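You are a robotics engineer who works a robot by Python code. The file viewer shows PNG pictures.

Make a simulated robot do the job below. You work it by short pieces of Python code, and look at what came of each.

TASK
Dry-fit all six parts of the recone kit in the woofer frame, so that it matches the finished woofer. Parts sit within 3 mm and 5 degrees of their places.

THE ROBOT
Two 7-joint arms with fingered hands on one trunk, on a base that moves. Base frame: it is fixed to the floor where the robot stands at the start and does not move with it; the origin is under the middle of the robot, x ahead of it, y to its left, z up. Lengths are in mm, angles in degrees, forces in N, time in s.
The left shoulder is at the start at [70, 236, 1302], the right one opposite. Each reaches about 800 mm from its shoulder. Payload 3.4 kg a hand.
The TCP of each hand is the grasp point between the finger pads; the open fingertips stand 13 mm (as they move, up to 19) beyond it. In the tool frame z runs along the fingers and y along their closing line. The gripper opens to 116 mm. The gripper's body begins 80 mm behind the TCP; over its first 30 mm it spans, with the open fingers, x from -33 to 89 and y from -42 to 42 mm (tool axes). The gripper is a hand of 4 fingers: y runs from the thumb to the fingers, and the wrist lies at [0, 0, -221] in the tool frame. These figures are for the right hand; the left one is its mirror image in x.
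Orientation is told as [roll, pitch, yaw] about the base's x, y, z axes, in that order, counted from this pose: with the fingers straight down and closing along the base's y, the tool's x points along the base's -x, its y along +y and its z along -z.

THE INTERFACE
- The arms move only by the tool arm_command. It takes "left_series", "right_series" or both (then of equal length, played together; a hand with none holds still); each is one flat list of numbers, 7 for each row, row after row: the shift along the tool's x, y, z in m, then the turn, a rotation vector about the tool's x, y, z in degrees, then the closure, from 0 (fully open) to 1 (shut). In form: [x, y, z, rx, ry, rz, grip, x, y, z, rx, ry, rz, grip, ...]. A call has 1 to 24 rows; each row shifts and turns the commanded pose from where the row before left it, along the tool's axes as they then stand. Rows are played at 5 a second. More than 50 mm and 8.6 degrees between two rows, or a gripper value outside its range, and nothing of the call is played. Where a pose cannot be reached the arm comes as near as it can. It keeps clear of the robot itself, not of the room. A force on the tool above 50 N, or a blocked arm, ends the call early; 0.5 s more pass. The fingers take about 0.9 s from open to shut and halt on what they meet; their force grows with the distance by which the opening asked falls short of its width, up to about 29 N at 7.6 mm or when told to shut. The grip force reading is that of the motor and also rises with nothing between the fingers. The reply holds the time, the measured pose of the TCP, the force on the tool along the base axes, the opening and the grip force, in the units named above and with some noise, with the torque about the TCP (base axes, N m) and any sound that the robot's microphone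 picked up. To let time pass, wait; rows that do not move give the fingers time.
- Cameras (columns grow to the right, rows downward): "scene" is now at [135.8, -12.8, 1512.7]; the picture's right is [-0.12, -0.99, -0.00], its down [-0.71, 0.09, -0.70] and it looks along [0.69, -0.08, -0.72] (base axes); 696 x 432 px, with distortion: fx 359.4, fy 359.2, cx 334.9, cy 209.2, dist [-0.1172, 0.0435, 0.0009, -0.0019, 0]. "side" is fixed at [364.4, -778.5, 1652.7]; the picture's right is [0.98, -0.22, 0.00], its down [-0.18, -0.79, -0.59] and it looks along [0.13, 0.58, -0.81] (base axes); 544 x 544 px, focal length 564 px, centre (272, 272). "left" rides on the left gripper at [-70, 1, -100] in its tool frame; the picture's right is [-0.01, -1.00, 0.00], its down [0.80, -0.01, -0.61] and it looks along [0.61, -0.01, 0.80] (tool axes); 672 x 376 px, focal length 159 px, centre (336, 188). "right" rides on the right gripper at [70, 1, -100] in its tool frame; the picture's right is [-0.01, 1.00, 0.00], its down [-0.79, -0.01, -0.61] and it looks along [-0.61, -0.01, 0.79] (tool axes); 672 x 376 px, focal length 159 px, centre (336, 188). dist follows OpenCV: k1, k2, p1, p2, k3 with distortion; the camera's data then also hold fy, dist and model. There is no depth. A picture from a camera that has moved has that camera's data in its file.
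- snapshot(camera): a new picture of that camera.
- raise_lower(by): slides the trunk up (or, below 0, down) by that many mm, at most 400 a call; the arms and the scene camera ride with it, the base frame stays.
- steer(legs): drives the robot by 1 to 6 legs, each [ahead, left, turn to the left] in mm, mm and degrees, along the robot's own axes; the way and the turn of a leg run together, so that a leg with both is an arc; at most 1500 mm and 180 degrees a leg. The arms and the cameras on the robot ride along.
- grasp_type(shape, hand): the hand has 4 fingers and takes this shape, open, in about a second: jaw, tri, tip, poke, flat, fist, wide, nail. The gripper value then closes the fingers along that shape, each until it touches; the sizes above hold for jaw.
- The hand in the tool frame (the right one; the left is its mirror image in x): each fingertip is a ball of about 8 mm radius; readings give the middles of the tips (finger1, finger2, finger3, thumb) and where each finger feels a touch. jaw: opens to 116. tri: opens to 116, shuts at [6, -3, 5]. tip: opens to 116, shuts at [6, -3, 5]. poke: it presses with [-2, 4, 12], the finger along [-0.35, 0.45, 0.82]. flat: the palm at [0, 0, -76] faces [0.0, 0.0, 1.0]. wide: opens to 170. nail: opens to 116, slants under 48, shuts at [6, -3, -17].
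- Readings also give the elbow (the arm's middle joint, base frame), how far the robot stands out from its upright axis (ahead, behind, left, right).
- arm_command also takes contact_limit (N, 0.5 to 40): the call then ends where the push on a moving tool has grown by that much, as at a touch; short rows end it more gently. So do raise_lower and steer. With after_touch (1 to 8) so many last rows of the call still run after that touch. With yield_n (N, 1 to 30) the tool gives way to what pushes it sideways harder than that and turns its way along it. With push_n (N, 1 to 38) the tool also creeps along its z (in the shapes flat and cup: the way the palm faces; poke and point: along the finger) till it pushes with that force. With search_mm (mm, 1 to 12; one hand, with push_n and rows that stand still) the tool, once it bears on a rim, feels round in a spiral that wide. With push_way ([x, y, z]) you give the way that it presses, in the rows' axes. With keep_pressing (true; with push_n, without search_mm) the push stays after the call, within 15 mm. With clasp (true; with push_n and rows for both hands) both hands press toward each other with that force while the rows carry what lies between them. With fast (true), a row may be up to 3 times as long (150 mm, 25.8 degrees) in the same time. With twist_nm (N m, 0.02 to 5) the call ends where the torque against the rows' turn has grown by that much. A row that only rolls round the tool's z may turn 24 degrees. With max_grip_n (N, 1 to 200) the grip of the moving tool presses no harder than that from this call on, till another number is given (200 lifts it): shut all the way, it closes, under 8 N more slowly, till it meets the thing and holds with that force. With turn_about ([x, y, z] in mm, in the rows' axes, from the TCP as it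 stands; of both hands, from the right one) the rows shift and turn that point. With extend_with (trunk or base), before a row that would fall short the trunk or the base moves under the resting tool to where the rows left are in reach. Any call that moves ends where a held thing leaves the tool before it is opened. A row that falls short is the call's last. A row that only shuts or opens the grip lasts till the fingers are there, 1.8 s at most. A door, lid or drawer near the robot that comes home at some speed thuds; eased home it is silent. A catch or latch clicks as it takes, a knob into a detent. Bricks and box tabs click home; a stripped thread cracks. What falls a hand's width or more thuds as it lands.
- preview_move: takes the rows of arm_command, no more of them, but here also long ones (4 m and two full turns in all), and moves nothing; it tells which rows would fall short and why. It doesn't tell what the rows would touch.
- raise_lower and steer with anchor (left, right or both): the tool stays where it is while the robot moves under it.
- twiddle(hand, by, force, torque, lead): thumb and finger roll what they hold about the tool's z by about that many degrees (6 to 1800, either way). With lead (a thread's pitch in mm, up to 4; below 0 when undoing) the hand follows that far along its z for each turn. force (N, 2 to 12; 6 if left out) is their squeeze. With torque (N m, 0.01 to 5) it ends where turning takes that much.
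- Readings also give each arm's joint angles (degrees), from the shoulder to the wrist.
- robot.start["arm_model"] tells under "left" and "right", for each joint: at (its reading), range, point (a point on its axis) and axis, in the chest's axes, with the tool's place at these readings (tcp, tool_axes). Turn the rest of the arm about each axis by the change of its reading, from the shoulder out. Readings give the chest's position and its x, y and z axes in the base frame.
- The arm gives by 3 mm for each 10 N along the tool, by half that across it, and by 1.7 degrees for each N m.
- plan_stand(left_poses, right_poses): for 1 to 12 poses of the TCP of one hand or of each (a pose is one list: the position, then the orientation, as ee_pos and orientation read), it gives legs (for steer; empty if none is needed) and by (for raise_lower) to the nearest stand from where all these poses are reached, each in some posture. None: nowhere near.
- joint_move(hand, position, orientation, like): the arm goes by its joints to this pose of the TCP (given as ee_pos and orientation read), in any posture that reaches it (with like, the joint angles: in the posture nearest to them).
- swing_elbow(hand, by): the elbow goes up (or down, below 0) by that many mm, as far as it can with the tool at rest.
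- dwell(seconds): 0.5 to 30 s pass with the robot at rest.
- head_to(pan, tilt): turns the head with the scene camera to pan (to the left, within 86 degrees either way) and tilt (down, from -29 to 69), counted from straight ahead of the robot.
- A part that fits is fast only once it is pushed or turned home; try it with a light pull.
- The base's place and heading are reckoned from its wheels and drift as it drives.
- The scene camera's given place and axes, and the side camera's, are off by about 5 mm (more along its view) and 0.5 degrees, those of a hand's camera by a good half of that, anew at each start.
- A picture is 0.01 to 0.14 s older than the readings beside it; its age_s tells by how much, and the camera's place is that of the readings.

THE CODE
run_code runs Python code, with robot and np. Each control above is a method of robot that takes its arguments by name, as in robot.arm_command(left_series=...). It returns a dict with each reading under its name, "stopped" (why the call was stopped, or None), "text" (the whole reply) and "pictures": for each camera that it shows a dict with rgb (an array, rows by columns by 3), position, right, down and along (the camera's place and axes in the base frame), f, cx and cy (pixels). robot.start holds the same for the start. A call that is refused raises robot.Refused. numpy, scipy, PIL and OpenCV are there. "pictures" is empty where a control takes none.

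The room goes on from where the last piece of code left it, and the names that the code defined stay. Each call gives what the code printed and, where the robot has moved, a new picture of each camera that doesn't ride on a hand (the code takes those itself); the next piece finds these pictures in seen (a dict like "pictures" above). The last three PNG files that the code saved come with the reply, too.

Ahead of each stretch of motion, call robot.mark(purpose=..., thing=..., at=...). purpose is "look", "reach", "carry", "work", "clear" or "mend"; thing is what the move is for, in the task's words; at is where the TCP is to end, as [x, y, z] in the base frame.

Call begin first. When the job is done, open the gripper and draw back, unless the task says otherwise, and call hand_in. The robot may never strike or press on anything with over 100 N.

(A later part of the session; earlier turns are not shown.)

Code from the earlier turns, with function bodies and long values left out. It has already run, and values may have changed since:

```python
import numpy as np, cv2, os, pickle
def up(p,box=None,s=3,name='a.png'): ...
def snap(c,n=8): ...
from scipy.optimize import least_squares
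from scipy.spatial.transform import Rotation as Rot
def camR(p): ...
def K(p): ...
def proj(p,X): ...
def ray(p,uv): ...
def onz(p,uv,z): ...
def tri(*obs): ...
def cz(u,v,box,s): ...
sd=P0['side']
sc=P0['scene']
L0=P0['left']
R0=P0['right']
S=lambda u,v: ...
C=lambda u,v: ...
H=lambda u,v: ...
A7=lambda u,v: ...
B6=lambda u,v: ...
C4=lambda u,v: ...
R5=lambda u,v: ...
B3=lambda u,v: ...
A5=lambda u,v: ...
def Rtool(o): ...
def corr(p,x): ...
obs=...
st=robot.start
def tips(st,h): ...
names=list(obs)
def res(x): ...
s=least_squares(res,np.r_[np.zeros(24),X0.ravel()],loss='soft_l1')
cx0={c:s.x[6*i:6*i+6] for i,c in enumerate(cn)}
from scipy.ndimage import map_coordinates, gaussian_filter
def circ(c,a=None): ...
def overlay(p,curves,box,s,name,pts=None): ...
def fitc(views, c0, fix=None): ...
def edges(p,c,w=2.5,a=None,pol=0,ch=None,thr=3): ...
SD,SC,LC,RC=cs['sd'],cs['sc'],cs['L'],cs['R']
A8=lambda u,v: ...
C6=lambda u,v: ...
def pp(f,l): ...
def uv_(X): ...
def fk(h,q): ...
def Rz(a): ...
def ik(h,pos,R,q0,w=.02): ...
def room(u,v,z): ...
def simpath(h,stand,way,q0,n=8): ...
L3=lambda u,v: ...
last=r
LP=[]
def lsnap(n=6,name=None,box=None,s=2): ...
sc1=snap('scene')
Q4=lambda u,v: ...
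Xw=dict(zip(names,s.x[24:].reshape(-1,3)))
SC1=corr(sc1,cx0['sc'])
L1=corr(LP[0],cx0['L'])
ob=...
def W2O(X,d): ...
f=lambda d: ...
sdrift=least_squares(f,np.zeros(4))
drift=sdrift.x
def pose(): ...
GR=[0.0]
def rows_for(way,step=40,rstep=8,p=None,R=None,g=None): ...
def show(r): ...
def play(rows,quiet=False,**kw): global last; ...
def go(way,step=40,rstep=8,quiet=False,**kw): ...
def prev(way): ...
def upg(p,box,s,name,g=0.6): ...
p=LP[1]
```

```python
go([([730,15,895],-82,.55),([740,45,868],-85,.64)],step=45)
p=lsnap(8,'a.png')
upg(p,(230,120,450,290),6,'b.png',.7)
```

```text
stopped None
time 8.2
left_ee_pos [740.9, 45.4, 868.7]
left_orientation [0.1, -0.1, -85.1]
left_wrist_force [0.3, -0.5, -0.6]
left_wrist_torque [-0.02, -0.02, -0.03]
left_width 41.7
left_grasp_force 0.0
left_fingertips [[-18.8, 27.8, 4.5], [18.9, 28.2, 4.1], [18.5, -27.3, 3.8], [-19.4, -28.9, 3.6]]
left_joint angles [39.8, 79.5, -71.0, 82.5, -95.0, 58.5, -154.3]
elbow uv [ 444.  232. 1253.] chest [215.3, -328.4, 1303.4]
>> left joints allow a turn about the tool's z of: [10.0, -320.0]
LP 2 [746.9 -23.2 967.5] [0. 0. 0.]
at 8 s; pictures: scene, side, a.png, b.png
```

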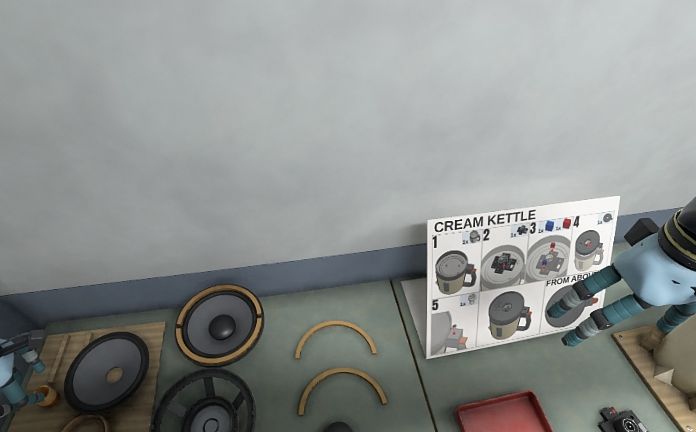

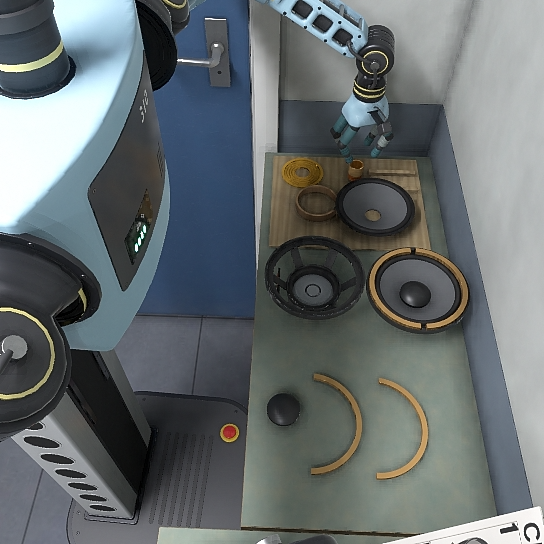

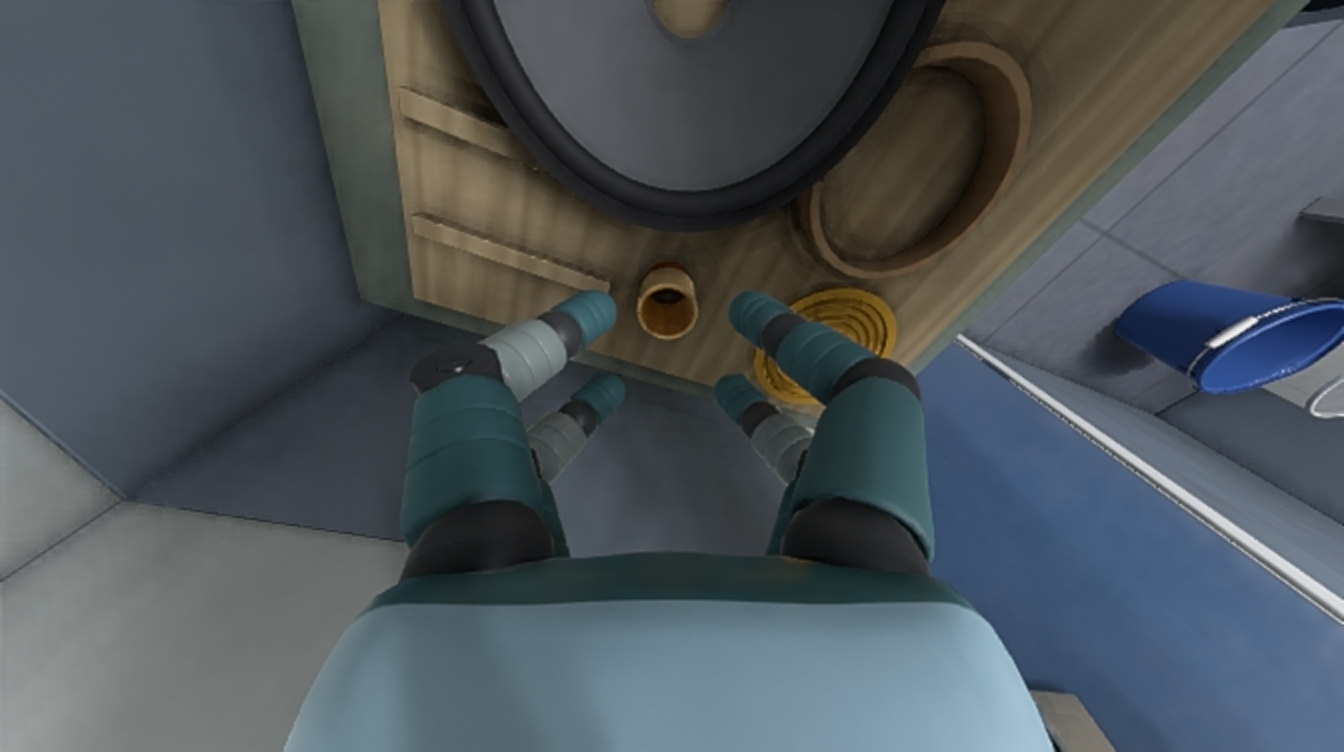

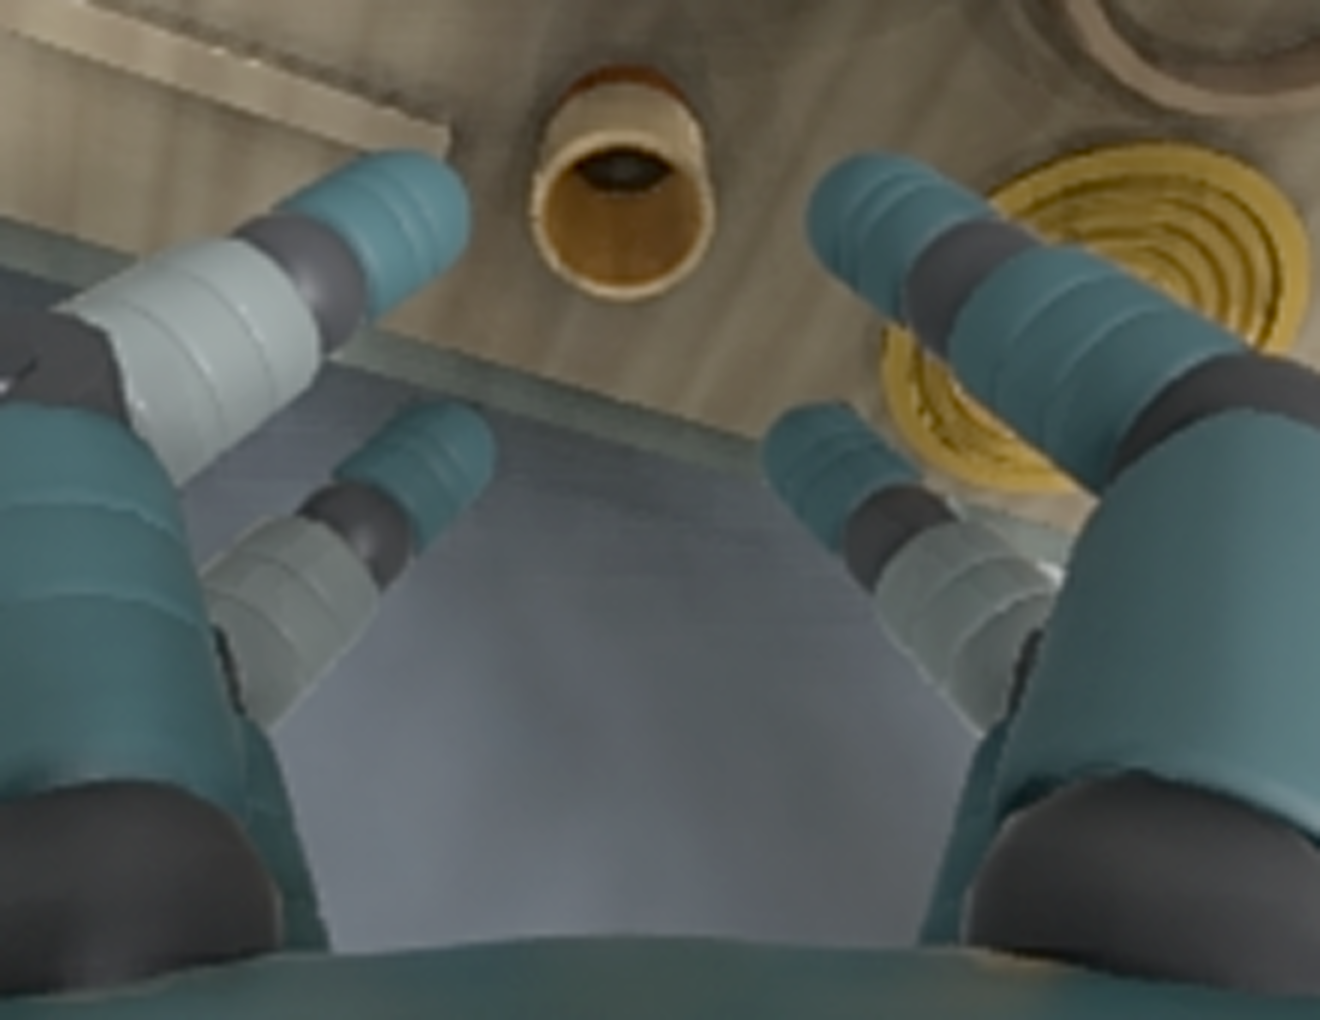

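```python
def sph(p,c,r=8,a=None):
    d=c-p['position']; D=np.linalg.norm(d); d=d/D
    e1=np.array(p['right'])-d*(d@p['right']); e1/=np.linalg.norm(e1); e2=np.cross(d,e1)
    if a is None: a=np.linspace(0,360,73)
    a=np.radians(a); rr=r*np.sqrt(1-(r/D)**2)
    return c-d*r*r/D+rr*(np.cos(a)[:,None]*e1+np.sin(a)[:,None]*e2)
# nominal mount
for p in LP:
    Rt=Rtool(p['ori']); print((Rt.T@(p['position']-p['tcp'])).round(2),(camR(p)@Rt).round(4).tolist())
p=LP[2]; Lc=corr(p,cx0['L']); T=p['tcp']+p['tips']@Rtool(p['ori']).T
Ctop=np.r_[W2O([738.4,46.9,823],drift)[0],15]
overlay(Lc,[sph(Lc,t) for t in T]+[circ(Ctop)],(270,120,410,220),9,'a.png')
p=LP[1]; Lc=corr(p,cx0['L']); T=p['tcp']+p['tips']@Rtool(p['ori']).T
overlay(Lc,[sph(Lc,t) for t in T]+[circ(np.r_[W2O([566.4,-236,808],drift)[0],13.5]),circ(np.r_[W2O([732.2,-301.6,862],drift)[0],74.2])],(200,0,470,220),5,'b.png')
```

```text
[-70.7    0.24 -99.32] [[-0.0101, -1.0, -0.0014], [0.7948, -0.0072, -0.6067], [0.6067, -0.0071, 0.7949]]
[-7.0670e+01 -5.0000e-02 -1.0008e+02] [[-0.0121, -0.9999, -0.0007], [0.795, -0.0092, -0.6066], [0.6064, -0.0079, 0.7951]]
[-69.03   0.29 -98.68] [[-0.0103, -0.9999, 0.0008], [0.7938, -0.0087, -0.6082], [0.6082, -0.0057, 0.7938]]
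at 8 s; pictures: a.png, b.png
```

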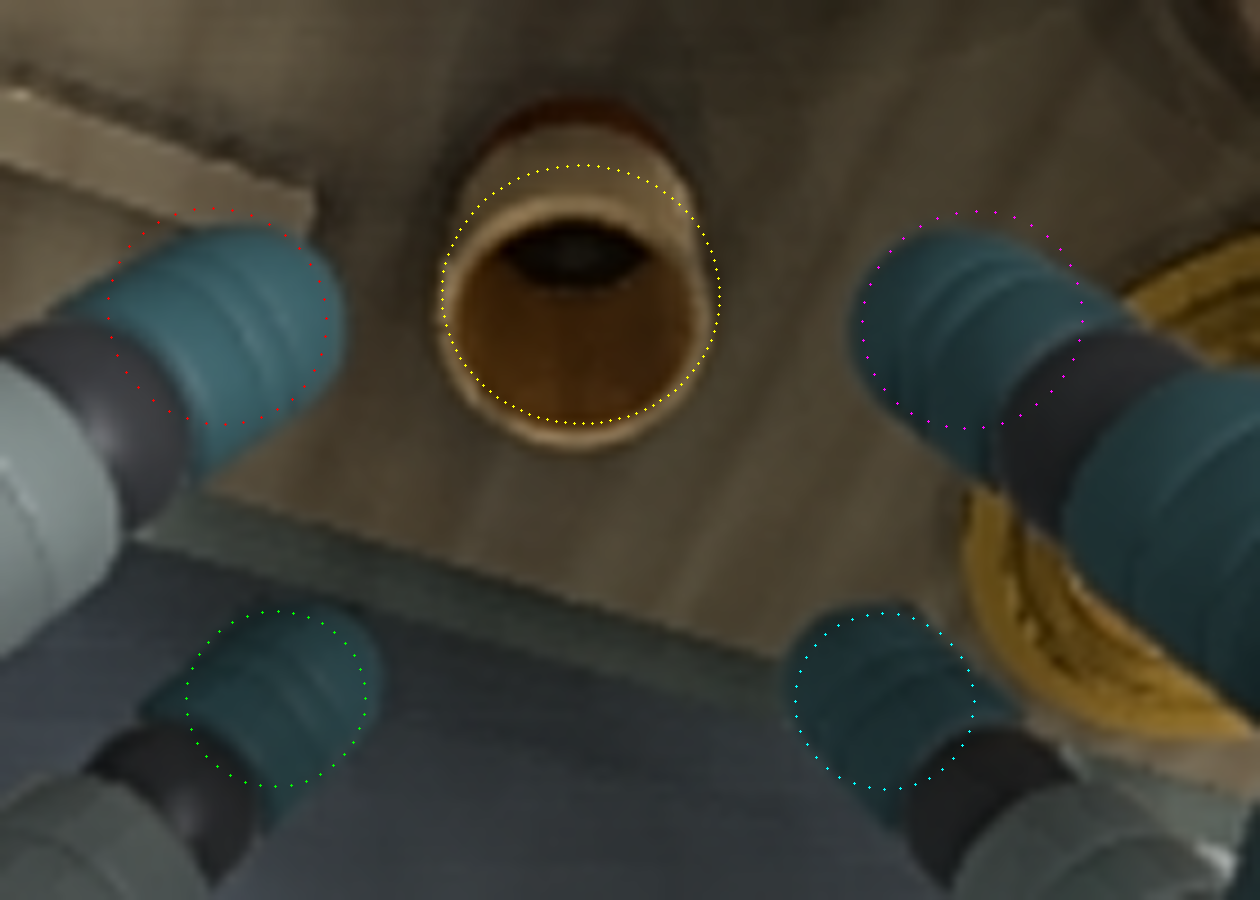

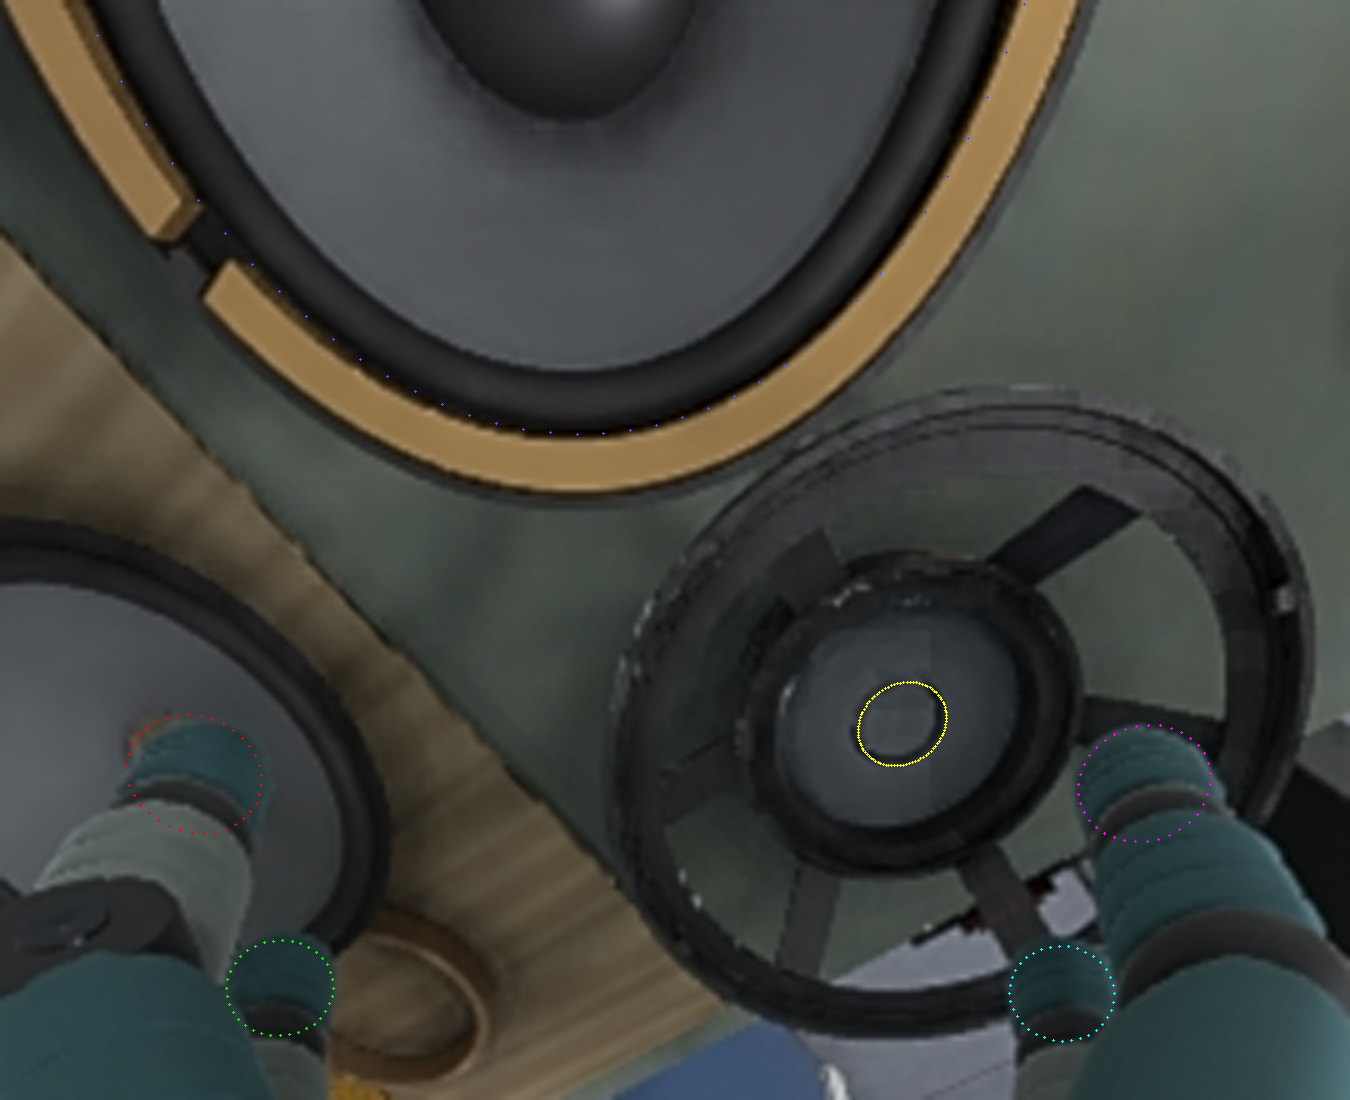

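```python
sc2=snap('scene'); sd2=snap('side')
# views: name -> (picture, mount group, frame)
VW={'sd':(sd,'sd','W'),'sc0':(sc,'sc','W'),'L0':(L0,'L','W'),'R0':(R0,'R','W'),'sc1':(sc1,'sc','O'),'sc2':(sc2,'sc','O'),'p0':(LP[0],'L','O'),'p1':(LP[1],'L','O'),'p2':(LP[2],'L','O')}
PAR={}  # name -> value ; PRI: name -> (mean, sigma)
PRI={}
def addp(n,v,sig=None,mean=None):
    PAR[n]=float(v)
    if sig: PRI[n]=(float(v) if mean is None else mean,sig)
for g in ['sd','sc','L','R']:
    for i in range(6): addp(f'm{g}{i}',cx0[g][i],[4,4,7,.4,.4,.4][i]*(1 if g in('sd','sc') else .55),0)
for i in range(4): addp(f'd{i}',drift[i] if i!=2 else 0,[10,10,.5,1][i],0)
def addview(n,p,g,fr='O'):
    VW[n]=(p,g,fr)
    if g!='sd':
        for i in range(6): addp(f'v{n}{i}',0,[.3,.3,.3,.06,.06,.06][i]*(2 if g=='sc' or fr=='W' else 1),0)
for n,(p,g,fr) in list(VW.items()): addview(n,p,g,fr)
def cam(n,P=None):
    P=P or PAR; p,g,fr=VW[n]
    x=np.array([P[f'm{g}{i}']+P.get(f'v{n}{i}',0) for i in range(6)]); q=corr(p,x)
    if fr=='W':
        d=np.array([P[f'd{i}'] for i in range(4)]); q['position']=W2O(q['position'],d)[0]; Rd=Rz(d[3])
        for k in['right','down','along']: q[k]=Rd@q[k]
    return q
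def Lcam(p): return corr(p,np.array([PAR[f'mL{i}'] for i in range(6)]))
CIR={}
def addc(n,keys,vals):
    CIR[n]=keys
    for k,v in zip(keys,vals):
        if k not in PAR: addp(k,v,20)
def getc(n,P=None): P=P or PAR; return np.array([P[k] for k in CIR[n]])
addc('fgo',['fx','fy','fgz','gro'],[734.5,-303,860,83.3]); addc('fgi',['fx','fy','fgz','gri'],[0,0,0,74.5])
addc('fco',['fx','fy','fcz','cri'],[0,0,853,64])
addc('kci',['kx','ky','kcz','cri'],[743.5,-71,815,64]); addc('kco',['kx','ky','koz','kro'],[0,0,814,80]); addc('kh',['kx','ky','khz','khr'],[0,0,786,17])
addc('spo',['sx','sy','sz','sro'],[634,82,785,46]); addc('sph',['sx','sy','shz','shr'],[0,0,785,15.4])
addc('coo',['cx','cy','cz','cro'],[741.5,47,823,15]); addc('coi',['cx','cy','cz','cir'],[0,0,0,13])
addc('gap',['px','py','pz','gr'],[569,-236.7,806,13]); addc('rim',['px','py','rz','rr'],[0,0,855,87.8]); addc('rin',['px','py','riz','rir'],[0,0,848,70])
addc('seat',['px','py','sez','ser'],[0,0,818,49.6])
def gfit(pts):
    X=W2O(onz(SD,pp(A7,pts),785),drift)[:,:2]
    A=np.c_[2*X,np.ones(3)]; c=np.linalg.solve(A,(X**2).sum(1)); return c[:2],np.degrees(np.arctan2(*(X-c[:2]).T[::-1])),np.linalg.norm(X[0]-c[:2])
g1=gfit([(412,111),(730,460),(392,777)]); g2=gfit([(866,141),(1190,510),(851,810)]); print(g1,g2)
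addc('g1o',['g1x','g1y','gz','gro'],[*g1[0],783,0]); addc('g1i',['g1x','g1y','gz','gri'],[0]*4)
addc('g2o',['g2x','g2y','gz','gro'],[*g2[0],783,0]); addc('g2i',['g2x','g2y','gz','gri'],[0]*4)
def fmask(p):
    im=p['rgb'].astype(float); m=((im[...,2]-im[...,0]>0.28*im[...,2])&(im[...,1]-im[...,0]>0.25*im[...,1])&(im[...,1]>18)).astype(np.uint8)
    return cv2.dilate(m,np.ones((7,7),np.uint8))>0
ED={}
def ridge(p,c,w=2.5,a=None):
    if a is None: a=np.arange(0,360,10.)
    g=p['rgb'].astype(float).mean(2); q=proj(p,circ(c,a)); c2=list(c); c2[3]+=1
    n=proj(p,circ(c2,a))-q; n/=np.linalg.norm(n,axis=1)[:,None]; ss=np.arange(-w,w+.01,.1); out=[]
    for qi,ni in zip(q,n):
        if not(3<qi[0]<g.shape[1]-4 and 3<qi[1]<g.shape[0]-4): continue
        v=gaussian_filter(map_coordinates(g,[qi[1]+ss*ni[1],qi[0]+ss*ni[0]],order=3),5); i=v.argmin()
        if 0<i<len(v)-1: out.append(qi+ss[i]*ni)
    return np.array(out)
YEL=[.6,.4,-.3]
SPEC={'fgo':(-1,YEL,12),'fgi':(1,YEL,12),'fco':(-1,None,6),'kci':(-1,None,6),'kco':(1,None,6),'kh':(-1,[1,0,-.7],5),'spo':(-1,[.7,.3,-1],8),'sph':(1,[.7,.3,-1],8),'coo':(-1,None,6),'coi':(1,None,6),'rim':(1,None,5),'rin':(-1,None,5),'seat':(1,None,5),'g1o':(-1,[1,0,-.5],10),'g1i':(1,[1,0,-.5],10),'g2o':(-1,[1,0,-.5],10),'g2i':(1,[1,0,-.5],10)}
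def grab(v,c,a=None,w=2.5):
    p=cam(v); cc=getc(c)
    if a is None: a=np.arange(-92,65,6.) if c[:2] in('g1','g2') else np.arange(0,360,8. if cc[3]>30 else 15.)
    if c=='gap': e=ridge(p,cc,w,a)
    else: pol,ch,thr=SPEC[c]; e=edges(p,cc,w,a,pol,ch,thr)
    if len(e):
        m=fmask(p); e=e[~m[np.clip(e[:,1].round().astype(int),0,m.shape[0]-1),np.clip(e[:,0].round().astype(int),0,m.shape[1]-1)]]
    if len(e)>2: ED[v,c]=e
    else: ED.pop((v,c),None)
def cres(p,c,uv):
    X=onz(p,uv,c[2]); d=X[:,:2]-c[:2]; a=np.degrees(np.arctan2(d[:,1],d[:,0]))
    q=proj(p,circ(c,a)); t=proj(p,circ(c,a+.5))-q; t/=np.linalg.norm(t,axis=1)[:,None]
    e=uv-q; return e[:,0]*t[:,1]-e[:,1]*t[:,0]
PT={}; EXTRA=[]
def addpt(n,X,ob,zkey=None):
    keys=[n+'_x',n+'_y',zkey or n+'_z']
    for k,v in zip(keys,X):
        if k not in PAR: addp(k,v,30)
    PT.setdefault(n,[keys,{}])[1].update(ob)
mp={'sd':'sd','sc':'sc0','L':'L0','R':'R0'}
for n,zk in [('bnr','bz'),('bnl','bz'),('tnl','tz'),('tnr','tz'),('g1a','gz'),('g1b','gz'),('g2a','gz'),('g2b','gz')]:
    addpt(n,W2O(Xw[n],drift)[0],{mp[c]:uv for c,uv in obs[n].items()},zk)
for c,n,uv in ob:
    if n[0]=='g': PT[n][1]['sc1' if c is SC1 else 'p0']=uv
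addpt('bfl',W2O([890,72,783],drift)[0],{'sd':A8(1168,120),'p1':H(252,319),'p2':H(414,298)},'bz')
addpt('bfr',W2O([827,-177,783],drift)[0],{'p1':H(396,89)},'bz')
def BA(verbose=True,free=None):
    keys=list(PAR) if free is None else [k for k in PAR if any(k==f or (f.endswith('*') and k.startswith(f[:-1])) for f in free)]
    def f(x):
        P=dict(PAR); P.update(zip(keys,x)); cs={v:cam(v,P) for v in VW}; r=[]
        for (v,c),e in ED.items(): r.append(cres(cs[v],getc(c,P),e)/(.3*max(1,np.sqrt(len(e)/8))))
        for n,(ks,o) in PT.items():
            for v,uv in o.items(): r.append((proj(cs[v],[P[k] for k in ks])[0]-uv)/.6)
        for fn in EXTRA: r.append(np.atleast_1d(fn(P,cs)))
        r.append(np.array([(P[k]-m)/s_ for k,(m,s_) in PRI.items()]))
        return np.concatenate(r)
    so=least_squares(f,[PAR[k] for k in keys],loss='soft_l1',max_nfev=25)
    PAR.update(zip(keys,so.x)); sg=dict(zip(keys,np.sqrt(np.diag(np.linalg.pinv(so.jac.T@so.jac)))))
    if verbose:
        for g in['sd','sc','L']: print(g,[round(PAR[f'm{g}{i}'],2) for i in range(6)],[round(sg.get(f'm{g}{i}',0),2) for i in range(6)])
        print({k:(round(float(PAR[k]),1),round(float(sg[k]),1)) for k in keys if k[0] not in 'mv' and '_' not in k})
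        print({v+':'+c:(len(e),round(float(np.median(np.abs(cres(cam(v),getc(c),e)))),2)) for (v,c),e in ED.items()})
WHO={'sd':['fgo','fgi','fco','kci','kco','kh','spo','sph','coi','gap','rim','g1o','g1i','g2o','g2i'],'sc0':['fgo','fgi','fco','spo','sph','coi','gap','g1o','g1i','g2o','g2i'],'L0':['gap','spo'],
'sc2':['fgo','fgi','fco','kci','kco','kh','g1o','g1i','g2o','g2i'],'p0':['fgo','fgi','fco','kci','kh','g1o','g1i','g2o','g2i'],'p1':['fgo','fgi','fco','kci','kco','gap','rim'],'p2':['kci','kco','kh','spo','coo','coi']}
import time; t0=time.time()
for w in [3.5,1.5]:
    for v,l in WHO.items():
        for c in l: grab(v,c,w=w if c not in('coo',) else min(w,2.5))
    BA(w<2)
print(time.time()-t0)
def viz(v,box,s,name,cl=None):
    l=[c for (vv,c) in ED if vv==v]
    return overlay(cam(v),[circ(getc(c)) for c in (cl or l)],box,s,name,np.concatenate([ED[v,c] for c in l]) if l else None)
viz('p2',(210,0,480,210),5,'a.png'); viz('p1',(150,0,480,220),4,'b.png'); viz('sd',(255,145,480,345),6,'c.png')
```

```text
(array([ 503.63643096, -465.29952435]), array([  69.93387784,  -18.52738274, -103.57028676]), np.float64(79.21698362634524)) (array([ 603.15755133, -494.89260971]), array([  66.3323621 ,  -21.83211656, -106.86307547]), np.float64(79.3786154357669))
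sd [np.float64(-1.36), np.float64(2.9), np.float64(-2.92), np.float64(0.22), np.float64(-0.42), np.float64(0.25)] [np.float64(2.62), np.float64(2.54), np.float64(3.22), np.float64(0.08), np.float64(0.11), np.float64(0.14)]
sc [np.float64(-5.86), np.float64(-0.37), np.float64(7.41), np.float64(-0.07), np.float64(0.42), np.float64(0.57)] [np.float64(2.08), np.float64(2.07), np.float64(2.51), np.float64(0.13), np.float64(0.13), np.float64(0.13)]
L [np.float64(0.08), np.float64(-0.23), np.float64(1.17), np.float64(0.06), np.float64(-0.04), np.float64(-0.04)] [np.float64(1.16), np.float64(1.53), np.float64(1.82), np.float64(0.11), np.float64(0.1), np.float64(0.11)]
{'d0': (2.4, 1.6), 'd1': (0.9, 1.9), 'd2': (-0.2, 0.5), 'd3': (-0.1, 0.1), 'fx': (736.1, 1.0), 'fy': (-300.5, 0.9), 'fgz': (860.6, 2.2), 'gro': (83.4, 0.2), 'gri': (74.7, 0.2), 'fcz': (852.9, 2.2), 'cri': (63.8, 0.2), 'kx': (744.9, 1.1), 'ky': (-68.2, 1.1), 'kcz': (815.4, 2.2), 'koz': (815.0, 2.2), 'kro': (80.2, 0.2), 'khz': (785.9, 2.2), 'khr': (15.0, 0.1), 'sx': (635.2, 1.5), 'sy': (84.6, 1.5), 'sz': (786.3, 2.2), 'sro': (45.7, 0.2), 'shz': (786.3, 2.3), 'shr': (15.2, 0.2), 'cx': (742.8, 1.3), 'cy': (47.9, 1.3), 'cz': (821.1, 2.3), 'cro': (15.2, 0.1), 'cir': (12.8, 0.1), 'px': (570.1, 1.4), 'py': (-235.8, 1.2), 'pz': (806.1, 2.2), 'gr': (13.1, 0.1), 'rz': (855.0, 2.2), 'rr': (88.9, 0.3), 'riz': (848.0, 20.0), 'rir': (70.0, 20.0), 'sez': (818.0, 20.0), 'ser': (49.6, 20.0), 'g1x': (504.4, 1.5), 'g1y': (-464.2, 1.4), 'gz': (785.6, 2.3), 'g2x': (604.1, 1.3), 'g2y': (-493.5, 1.2), 'bz': (782.7, 2.6), 'tz': (774.5, 2.7)}
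{'sd:fgo': (43, 0.1), 'sd:fgi': (43, 0.12), 'sd:fco': (45, 0.12), 'sd:kci': (45, 0.15), 'sd:kco': (42, 0.14), 'sd:kh': (24, 0.15), 'sd:spo': (45, 0.16), 'sd:sph': (24, 0.08), 'sd:coi': (24, 0.21), 'sd:gap': (24, 0.2), 'sd:rim': (42, 0.4), 'sd:g1o': (27, 0.08), 'sd:g1i': (27, 0.09), 'sd:g2o': (27, 0.11), 'sd:g2i': (27, 0.1), 'sc0:fgo': (45, 0.13), 'sc0:fgi': (45, 0.06), 'sc0:fco': (45, 0.21), 'sc0:spo': (45, 0.12), 'sc0:sph': (24, 0.08), 'sc0:coi': (24, 0.28), 'sc0:gap': (24, 0.14), 'sc0:g1o': (27, 0.07), 'sc0:g1i': (27, 0.06), 'sc0:g2o': (27, 0.11), 'sc0:g2i': (27, 0.08), 'L0:gap': (24, 0.06), 'L0:spo': (18, 0.06), 'sc2:fgo': (43, 0.09), 'sc2:fgi': (45, 0.09), 'sc2:fco': (45, 0.06), 'sc2:kci': (45, 0.09), 'sc2:kco': (40, 0.11), 'sc2:kh': (24, 0.11), 'sc2:g1o': (27, 0.1), 'sc2:g1i': (27, 0.16), 'sc2:g2o': (27, 0.06), 'sc2:g2i': (27, 0.12), 'p0:fgo': (43, 0.15), 'p0:fgi': (43, 0.12), 'p0:fco': (45, 0.16), 'p0:kci': (45, 0.26), 'p0:kh': (24, 0.41), 'p0:g1o': (27, 0.1), 'p0:g1i': (27, 0.14), 'p0:g2o': (27, 0.1), 'p0:g2i': (27, 0.06), 'p1:fgo': (19, 0.06), 'p1:fgi': (18, 0.16), 'p1:fco': (19, 0.1), 'p1:kci': (33, 0.08), 'p1:kco': (31, 0.17), 'p1:gap': (23, 0.21), 'p1:rim': (29, 0.24), 'p2:kci': (19, 0.06), 'p2:kco': (8, 0.15), 'p2:kh': (8, 0.13), 'p2:spo': (28, 0.11), 'p2:coo': (23, 0.08), 'p2:coi': (24, 0.14)}
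39.72198963165283
at 8 s; pictures: a.png, b.png, c.png
```

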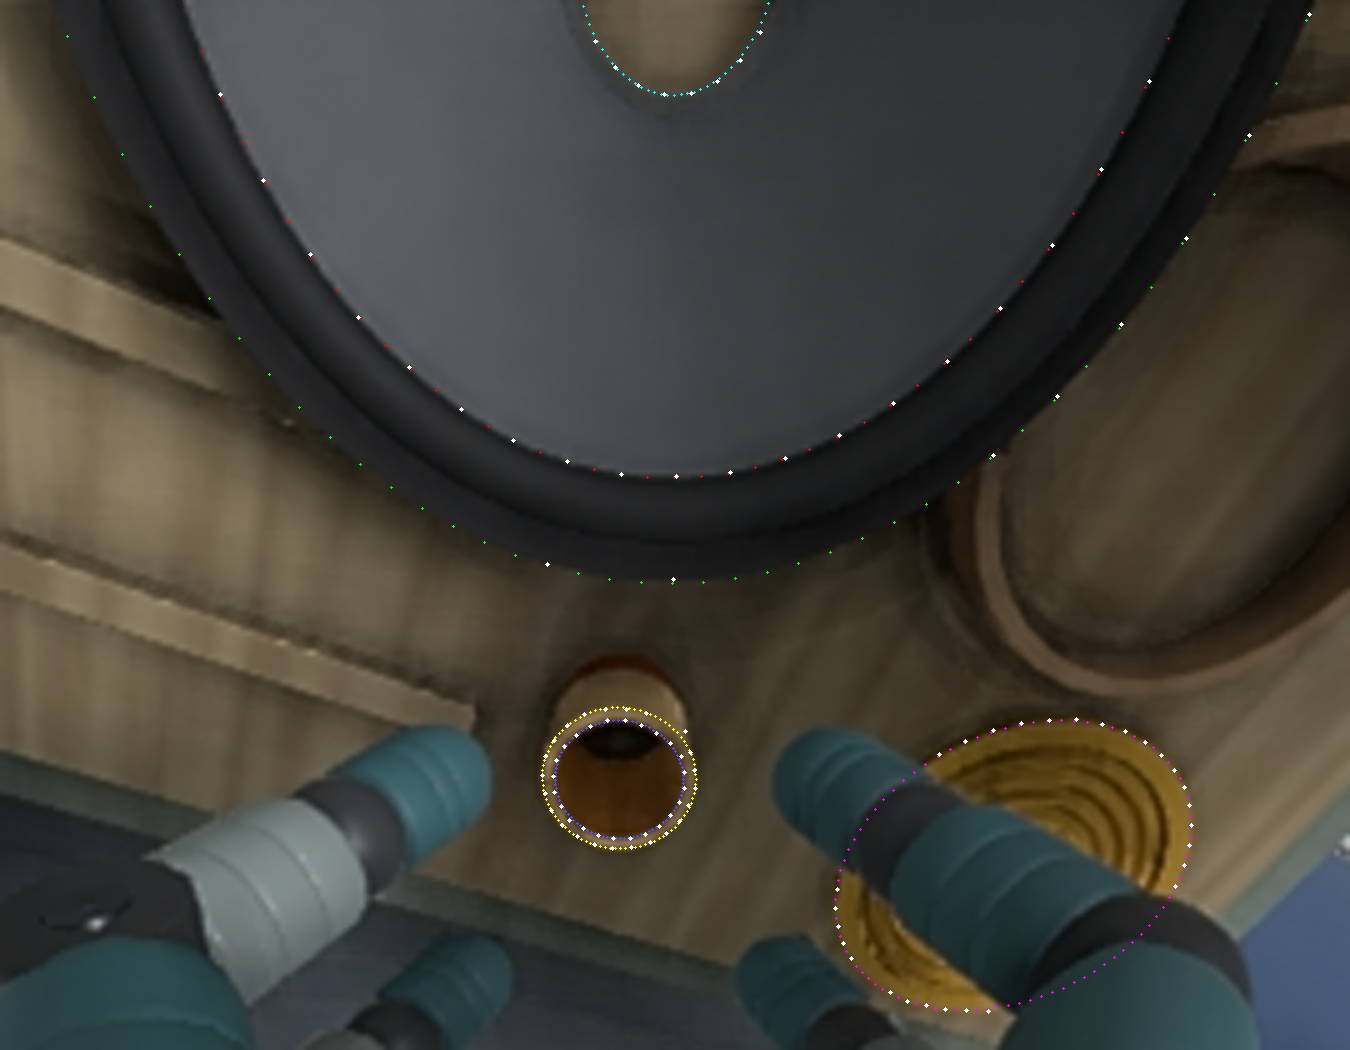

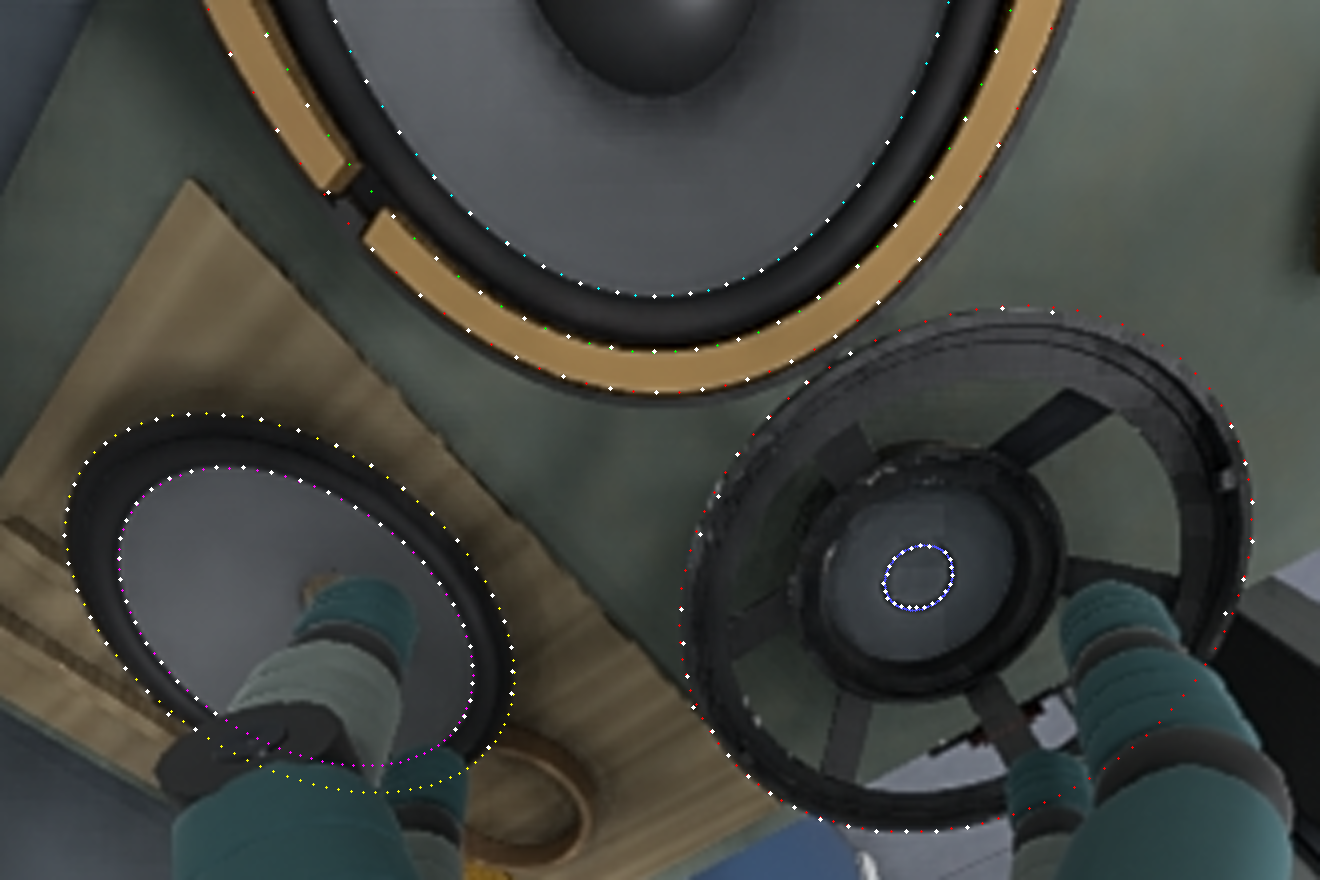

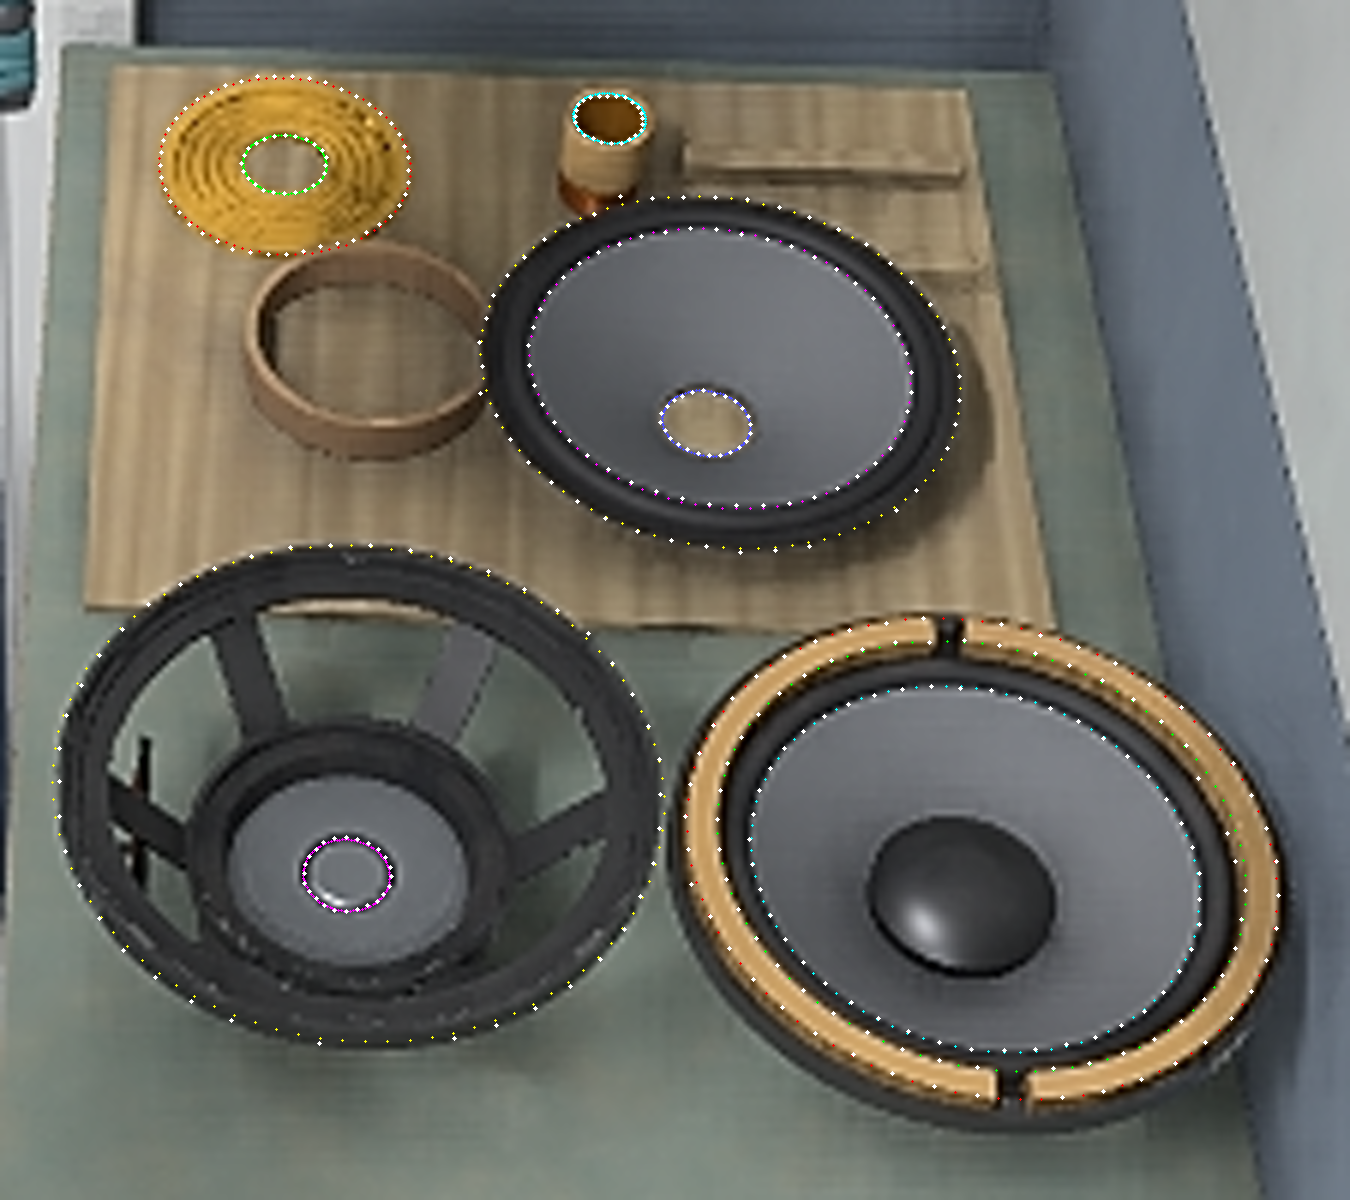

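```python
MOUNT=[]
def tcp_from_cam(p):
    Rt=camR(p).T@RM; return p['position']-Rt@PM,Rt
RM=np.mean([camR(p)@Rtool(p['ori']) for p in LP+[dict(L0,ori=st['left_orientation'])]],0); u_,_,v_=np.linalg.svd(RM); RM=u_@v_
PM=np.array([-70.1,0.4,-99.7])
for p in LP: print(tcp_from_cam(p)[0].round(1),p['tcp'])
CMD=[np.array([740,45,868.]),Rtool([0,0,-85])]
go([([742.8,47.9,840],-85,.68),([742.8,47.9,816],-85,.68)],step=25)
p=lsnap(4,'a.png',(230,120,450,290),5); print(tcp_from_cam(p)[0])
```

```text
[ 643.4 -527.7 1049.8] [ 642.9 -527.3 1050.2]
[ 640.8 -215.   945.8] [ 640.9 -214.1  945.5]
[740.8  46.6 867.8] [740.9  45.4 868.7]
stopped None
time 10.0
left_ee_pos [741.7, 48.2, 815.1]
left_orientation [0.2, 0.0, -85.1]
left_wrist_force [0.3, -0.7, 0.4]
left_wrist_torque [0.02, 0.01, 0.0]
left_width 37.5
left_grasp_force 0.1
left_fingertips [[-18.9, 27.3, 5.2], [18.5, 26.9, 5.4], [19.1, -27.2, 3.7], [-19.2, -26.3, 4.7]]
left_joint angles [36.8, 72.0, -72.3, 72.4, -95.2, 53.4, -157.6]
elbow uv [ 461.  214. 1217.] chest [215.4, -328.5, 1303.4]
>> left joints allow a turn about the tool's z of: [10.0, -330.0]
LP 3 [747.4 -21.1 915.6] [0. 0. 0.]
[741.30378301  48.89405102 816.00840518]
at 10 s; pictures: scene, side, a.png
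```

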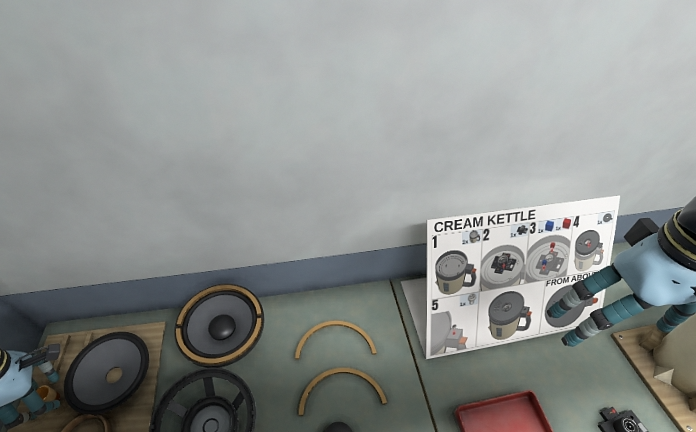

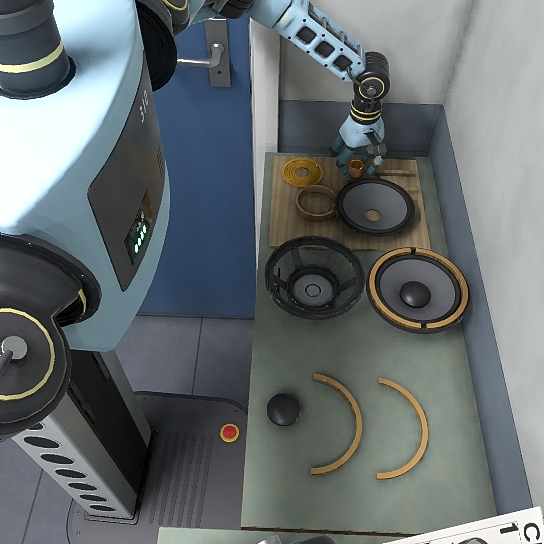

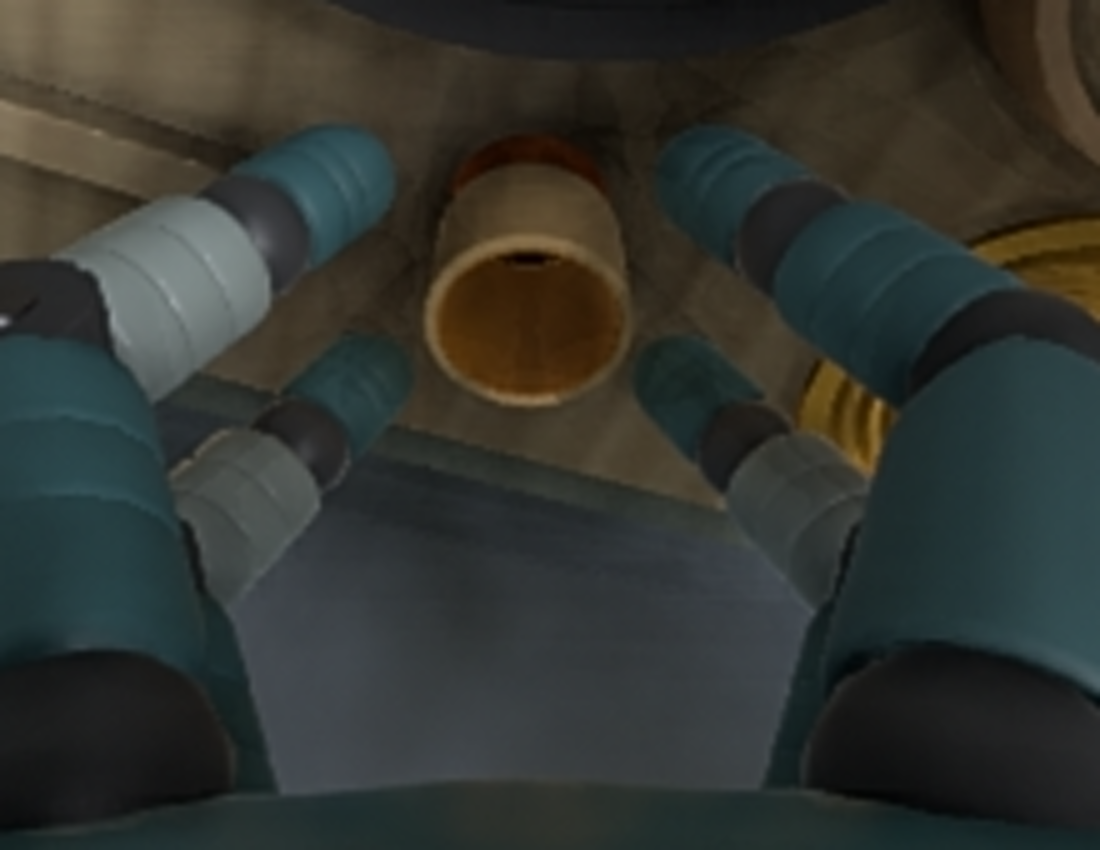

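```python
addview('p3',LP[3],'L')
for c in ['coo','coi','spo','kci','kco']: grab('p3',c,w=2.5 if c[:2]!='co' else 1.8)
BA(False,free=['vp3*'])
for c in ['coo','coi','spo','kci','kco']: grab('p3',c,w=1.5)
print([round(PAR[f'vp3{i}'],2) for i in range(6)])
c=getc('coo'); q=cam('p3')
overlay(q,[circ(c),circ(getc('coi')),circ([c[0],c[1],782.7,14.5]),circ([c[0],c[1],797,15.2])],(305,135,370,210),15,'a.png')
t,Rt=tcp_from_cam(LP[3]); print(Rt.T@(c[:3]-t))
```

```text
[np.float64(-1.23), np.float64(-0.23), np.float64(1.33), np.float64(-0.02), np.float64(0.01), np.float64(0.01)]
[-1.06972857  1.39897689 -5.06650478]
at 10 s; pictures: a.png
```

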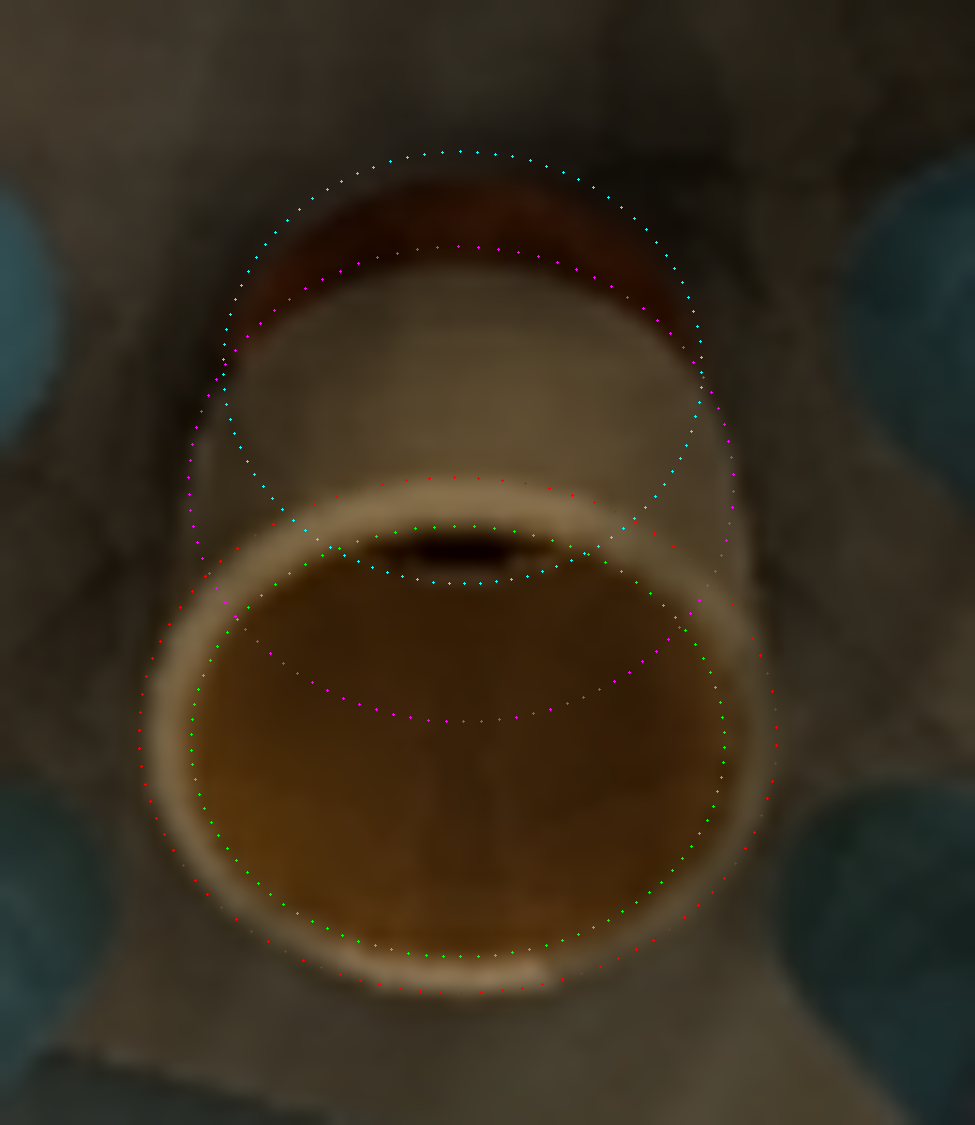

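```python
play([[0,0,0,0,0,0,1.0]],max_grip_n=8)
p=lsnap(4,'a.png',(280,120,400,220),9)
```

```text
stopped None
time 11.9
left_ee_pos [742.0, 47.8, 815.1]
left_orientation [-0.2, 0.3, -84.9]
left_wrist_force [0.3, -0.3, 0.0]
left_wrist_torque [0.01, -0.02, -0.01]
left_width 3.8
left_grasp_force 6.2
left_fingertips [[-18.7, 8.3, 2.7], [18.8, 9.8, 3.8], [18.8, -8.5, 3.0], [-19.2, -7.1, 3.4]]
left_joint angles [37.1, 71.6, -72.2, 71.9, -95.2, 54.1, -157.8]
elbow uv [ 463.  215. 1218.] chest [215.5, -328.4, 1303.4]
>> left_mean force: [0.05, -0.1, -0.01]
>> left_touch: [[-14.0, 5.4, 3.1], [13.6, 7.2, 3.3], [13.9, -5.8, 3.8], [-13.9, -5.1, 3.9]]
>> left joints allow a turn about the tool's z of: [10.0, -330.0]
LP 4 [749.3 -22.3 915. ] [0. 0. 0.]
at 12 s; pictures: scene, side, a.png
```

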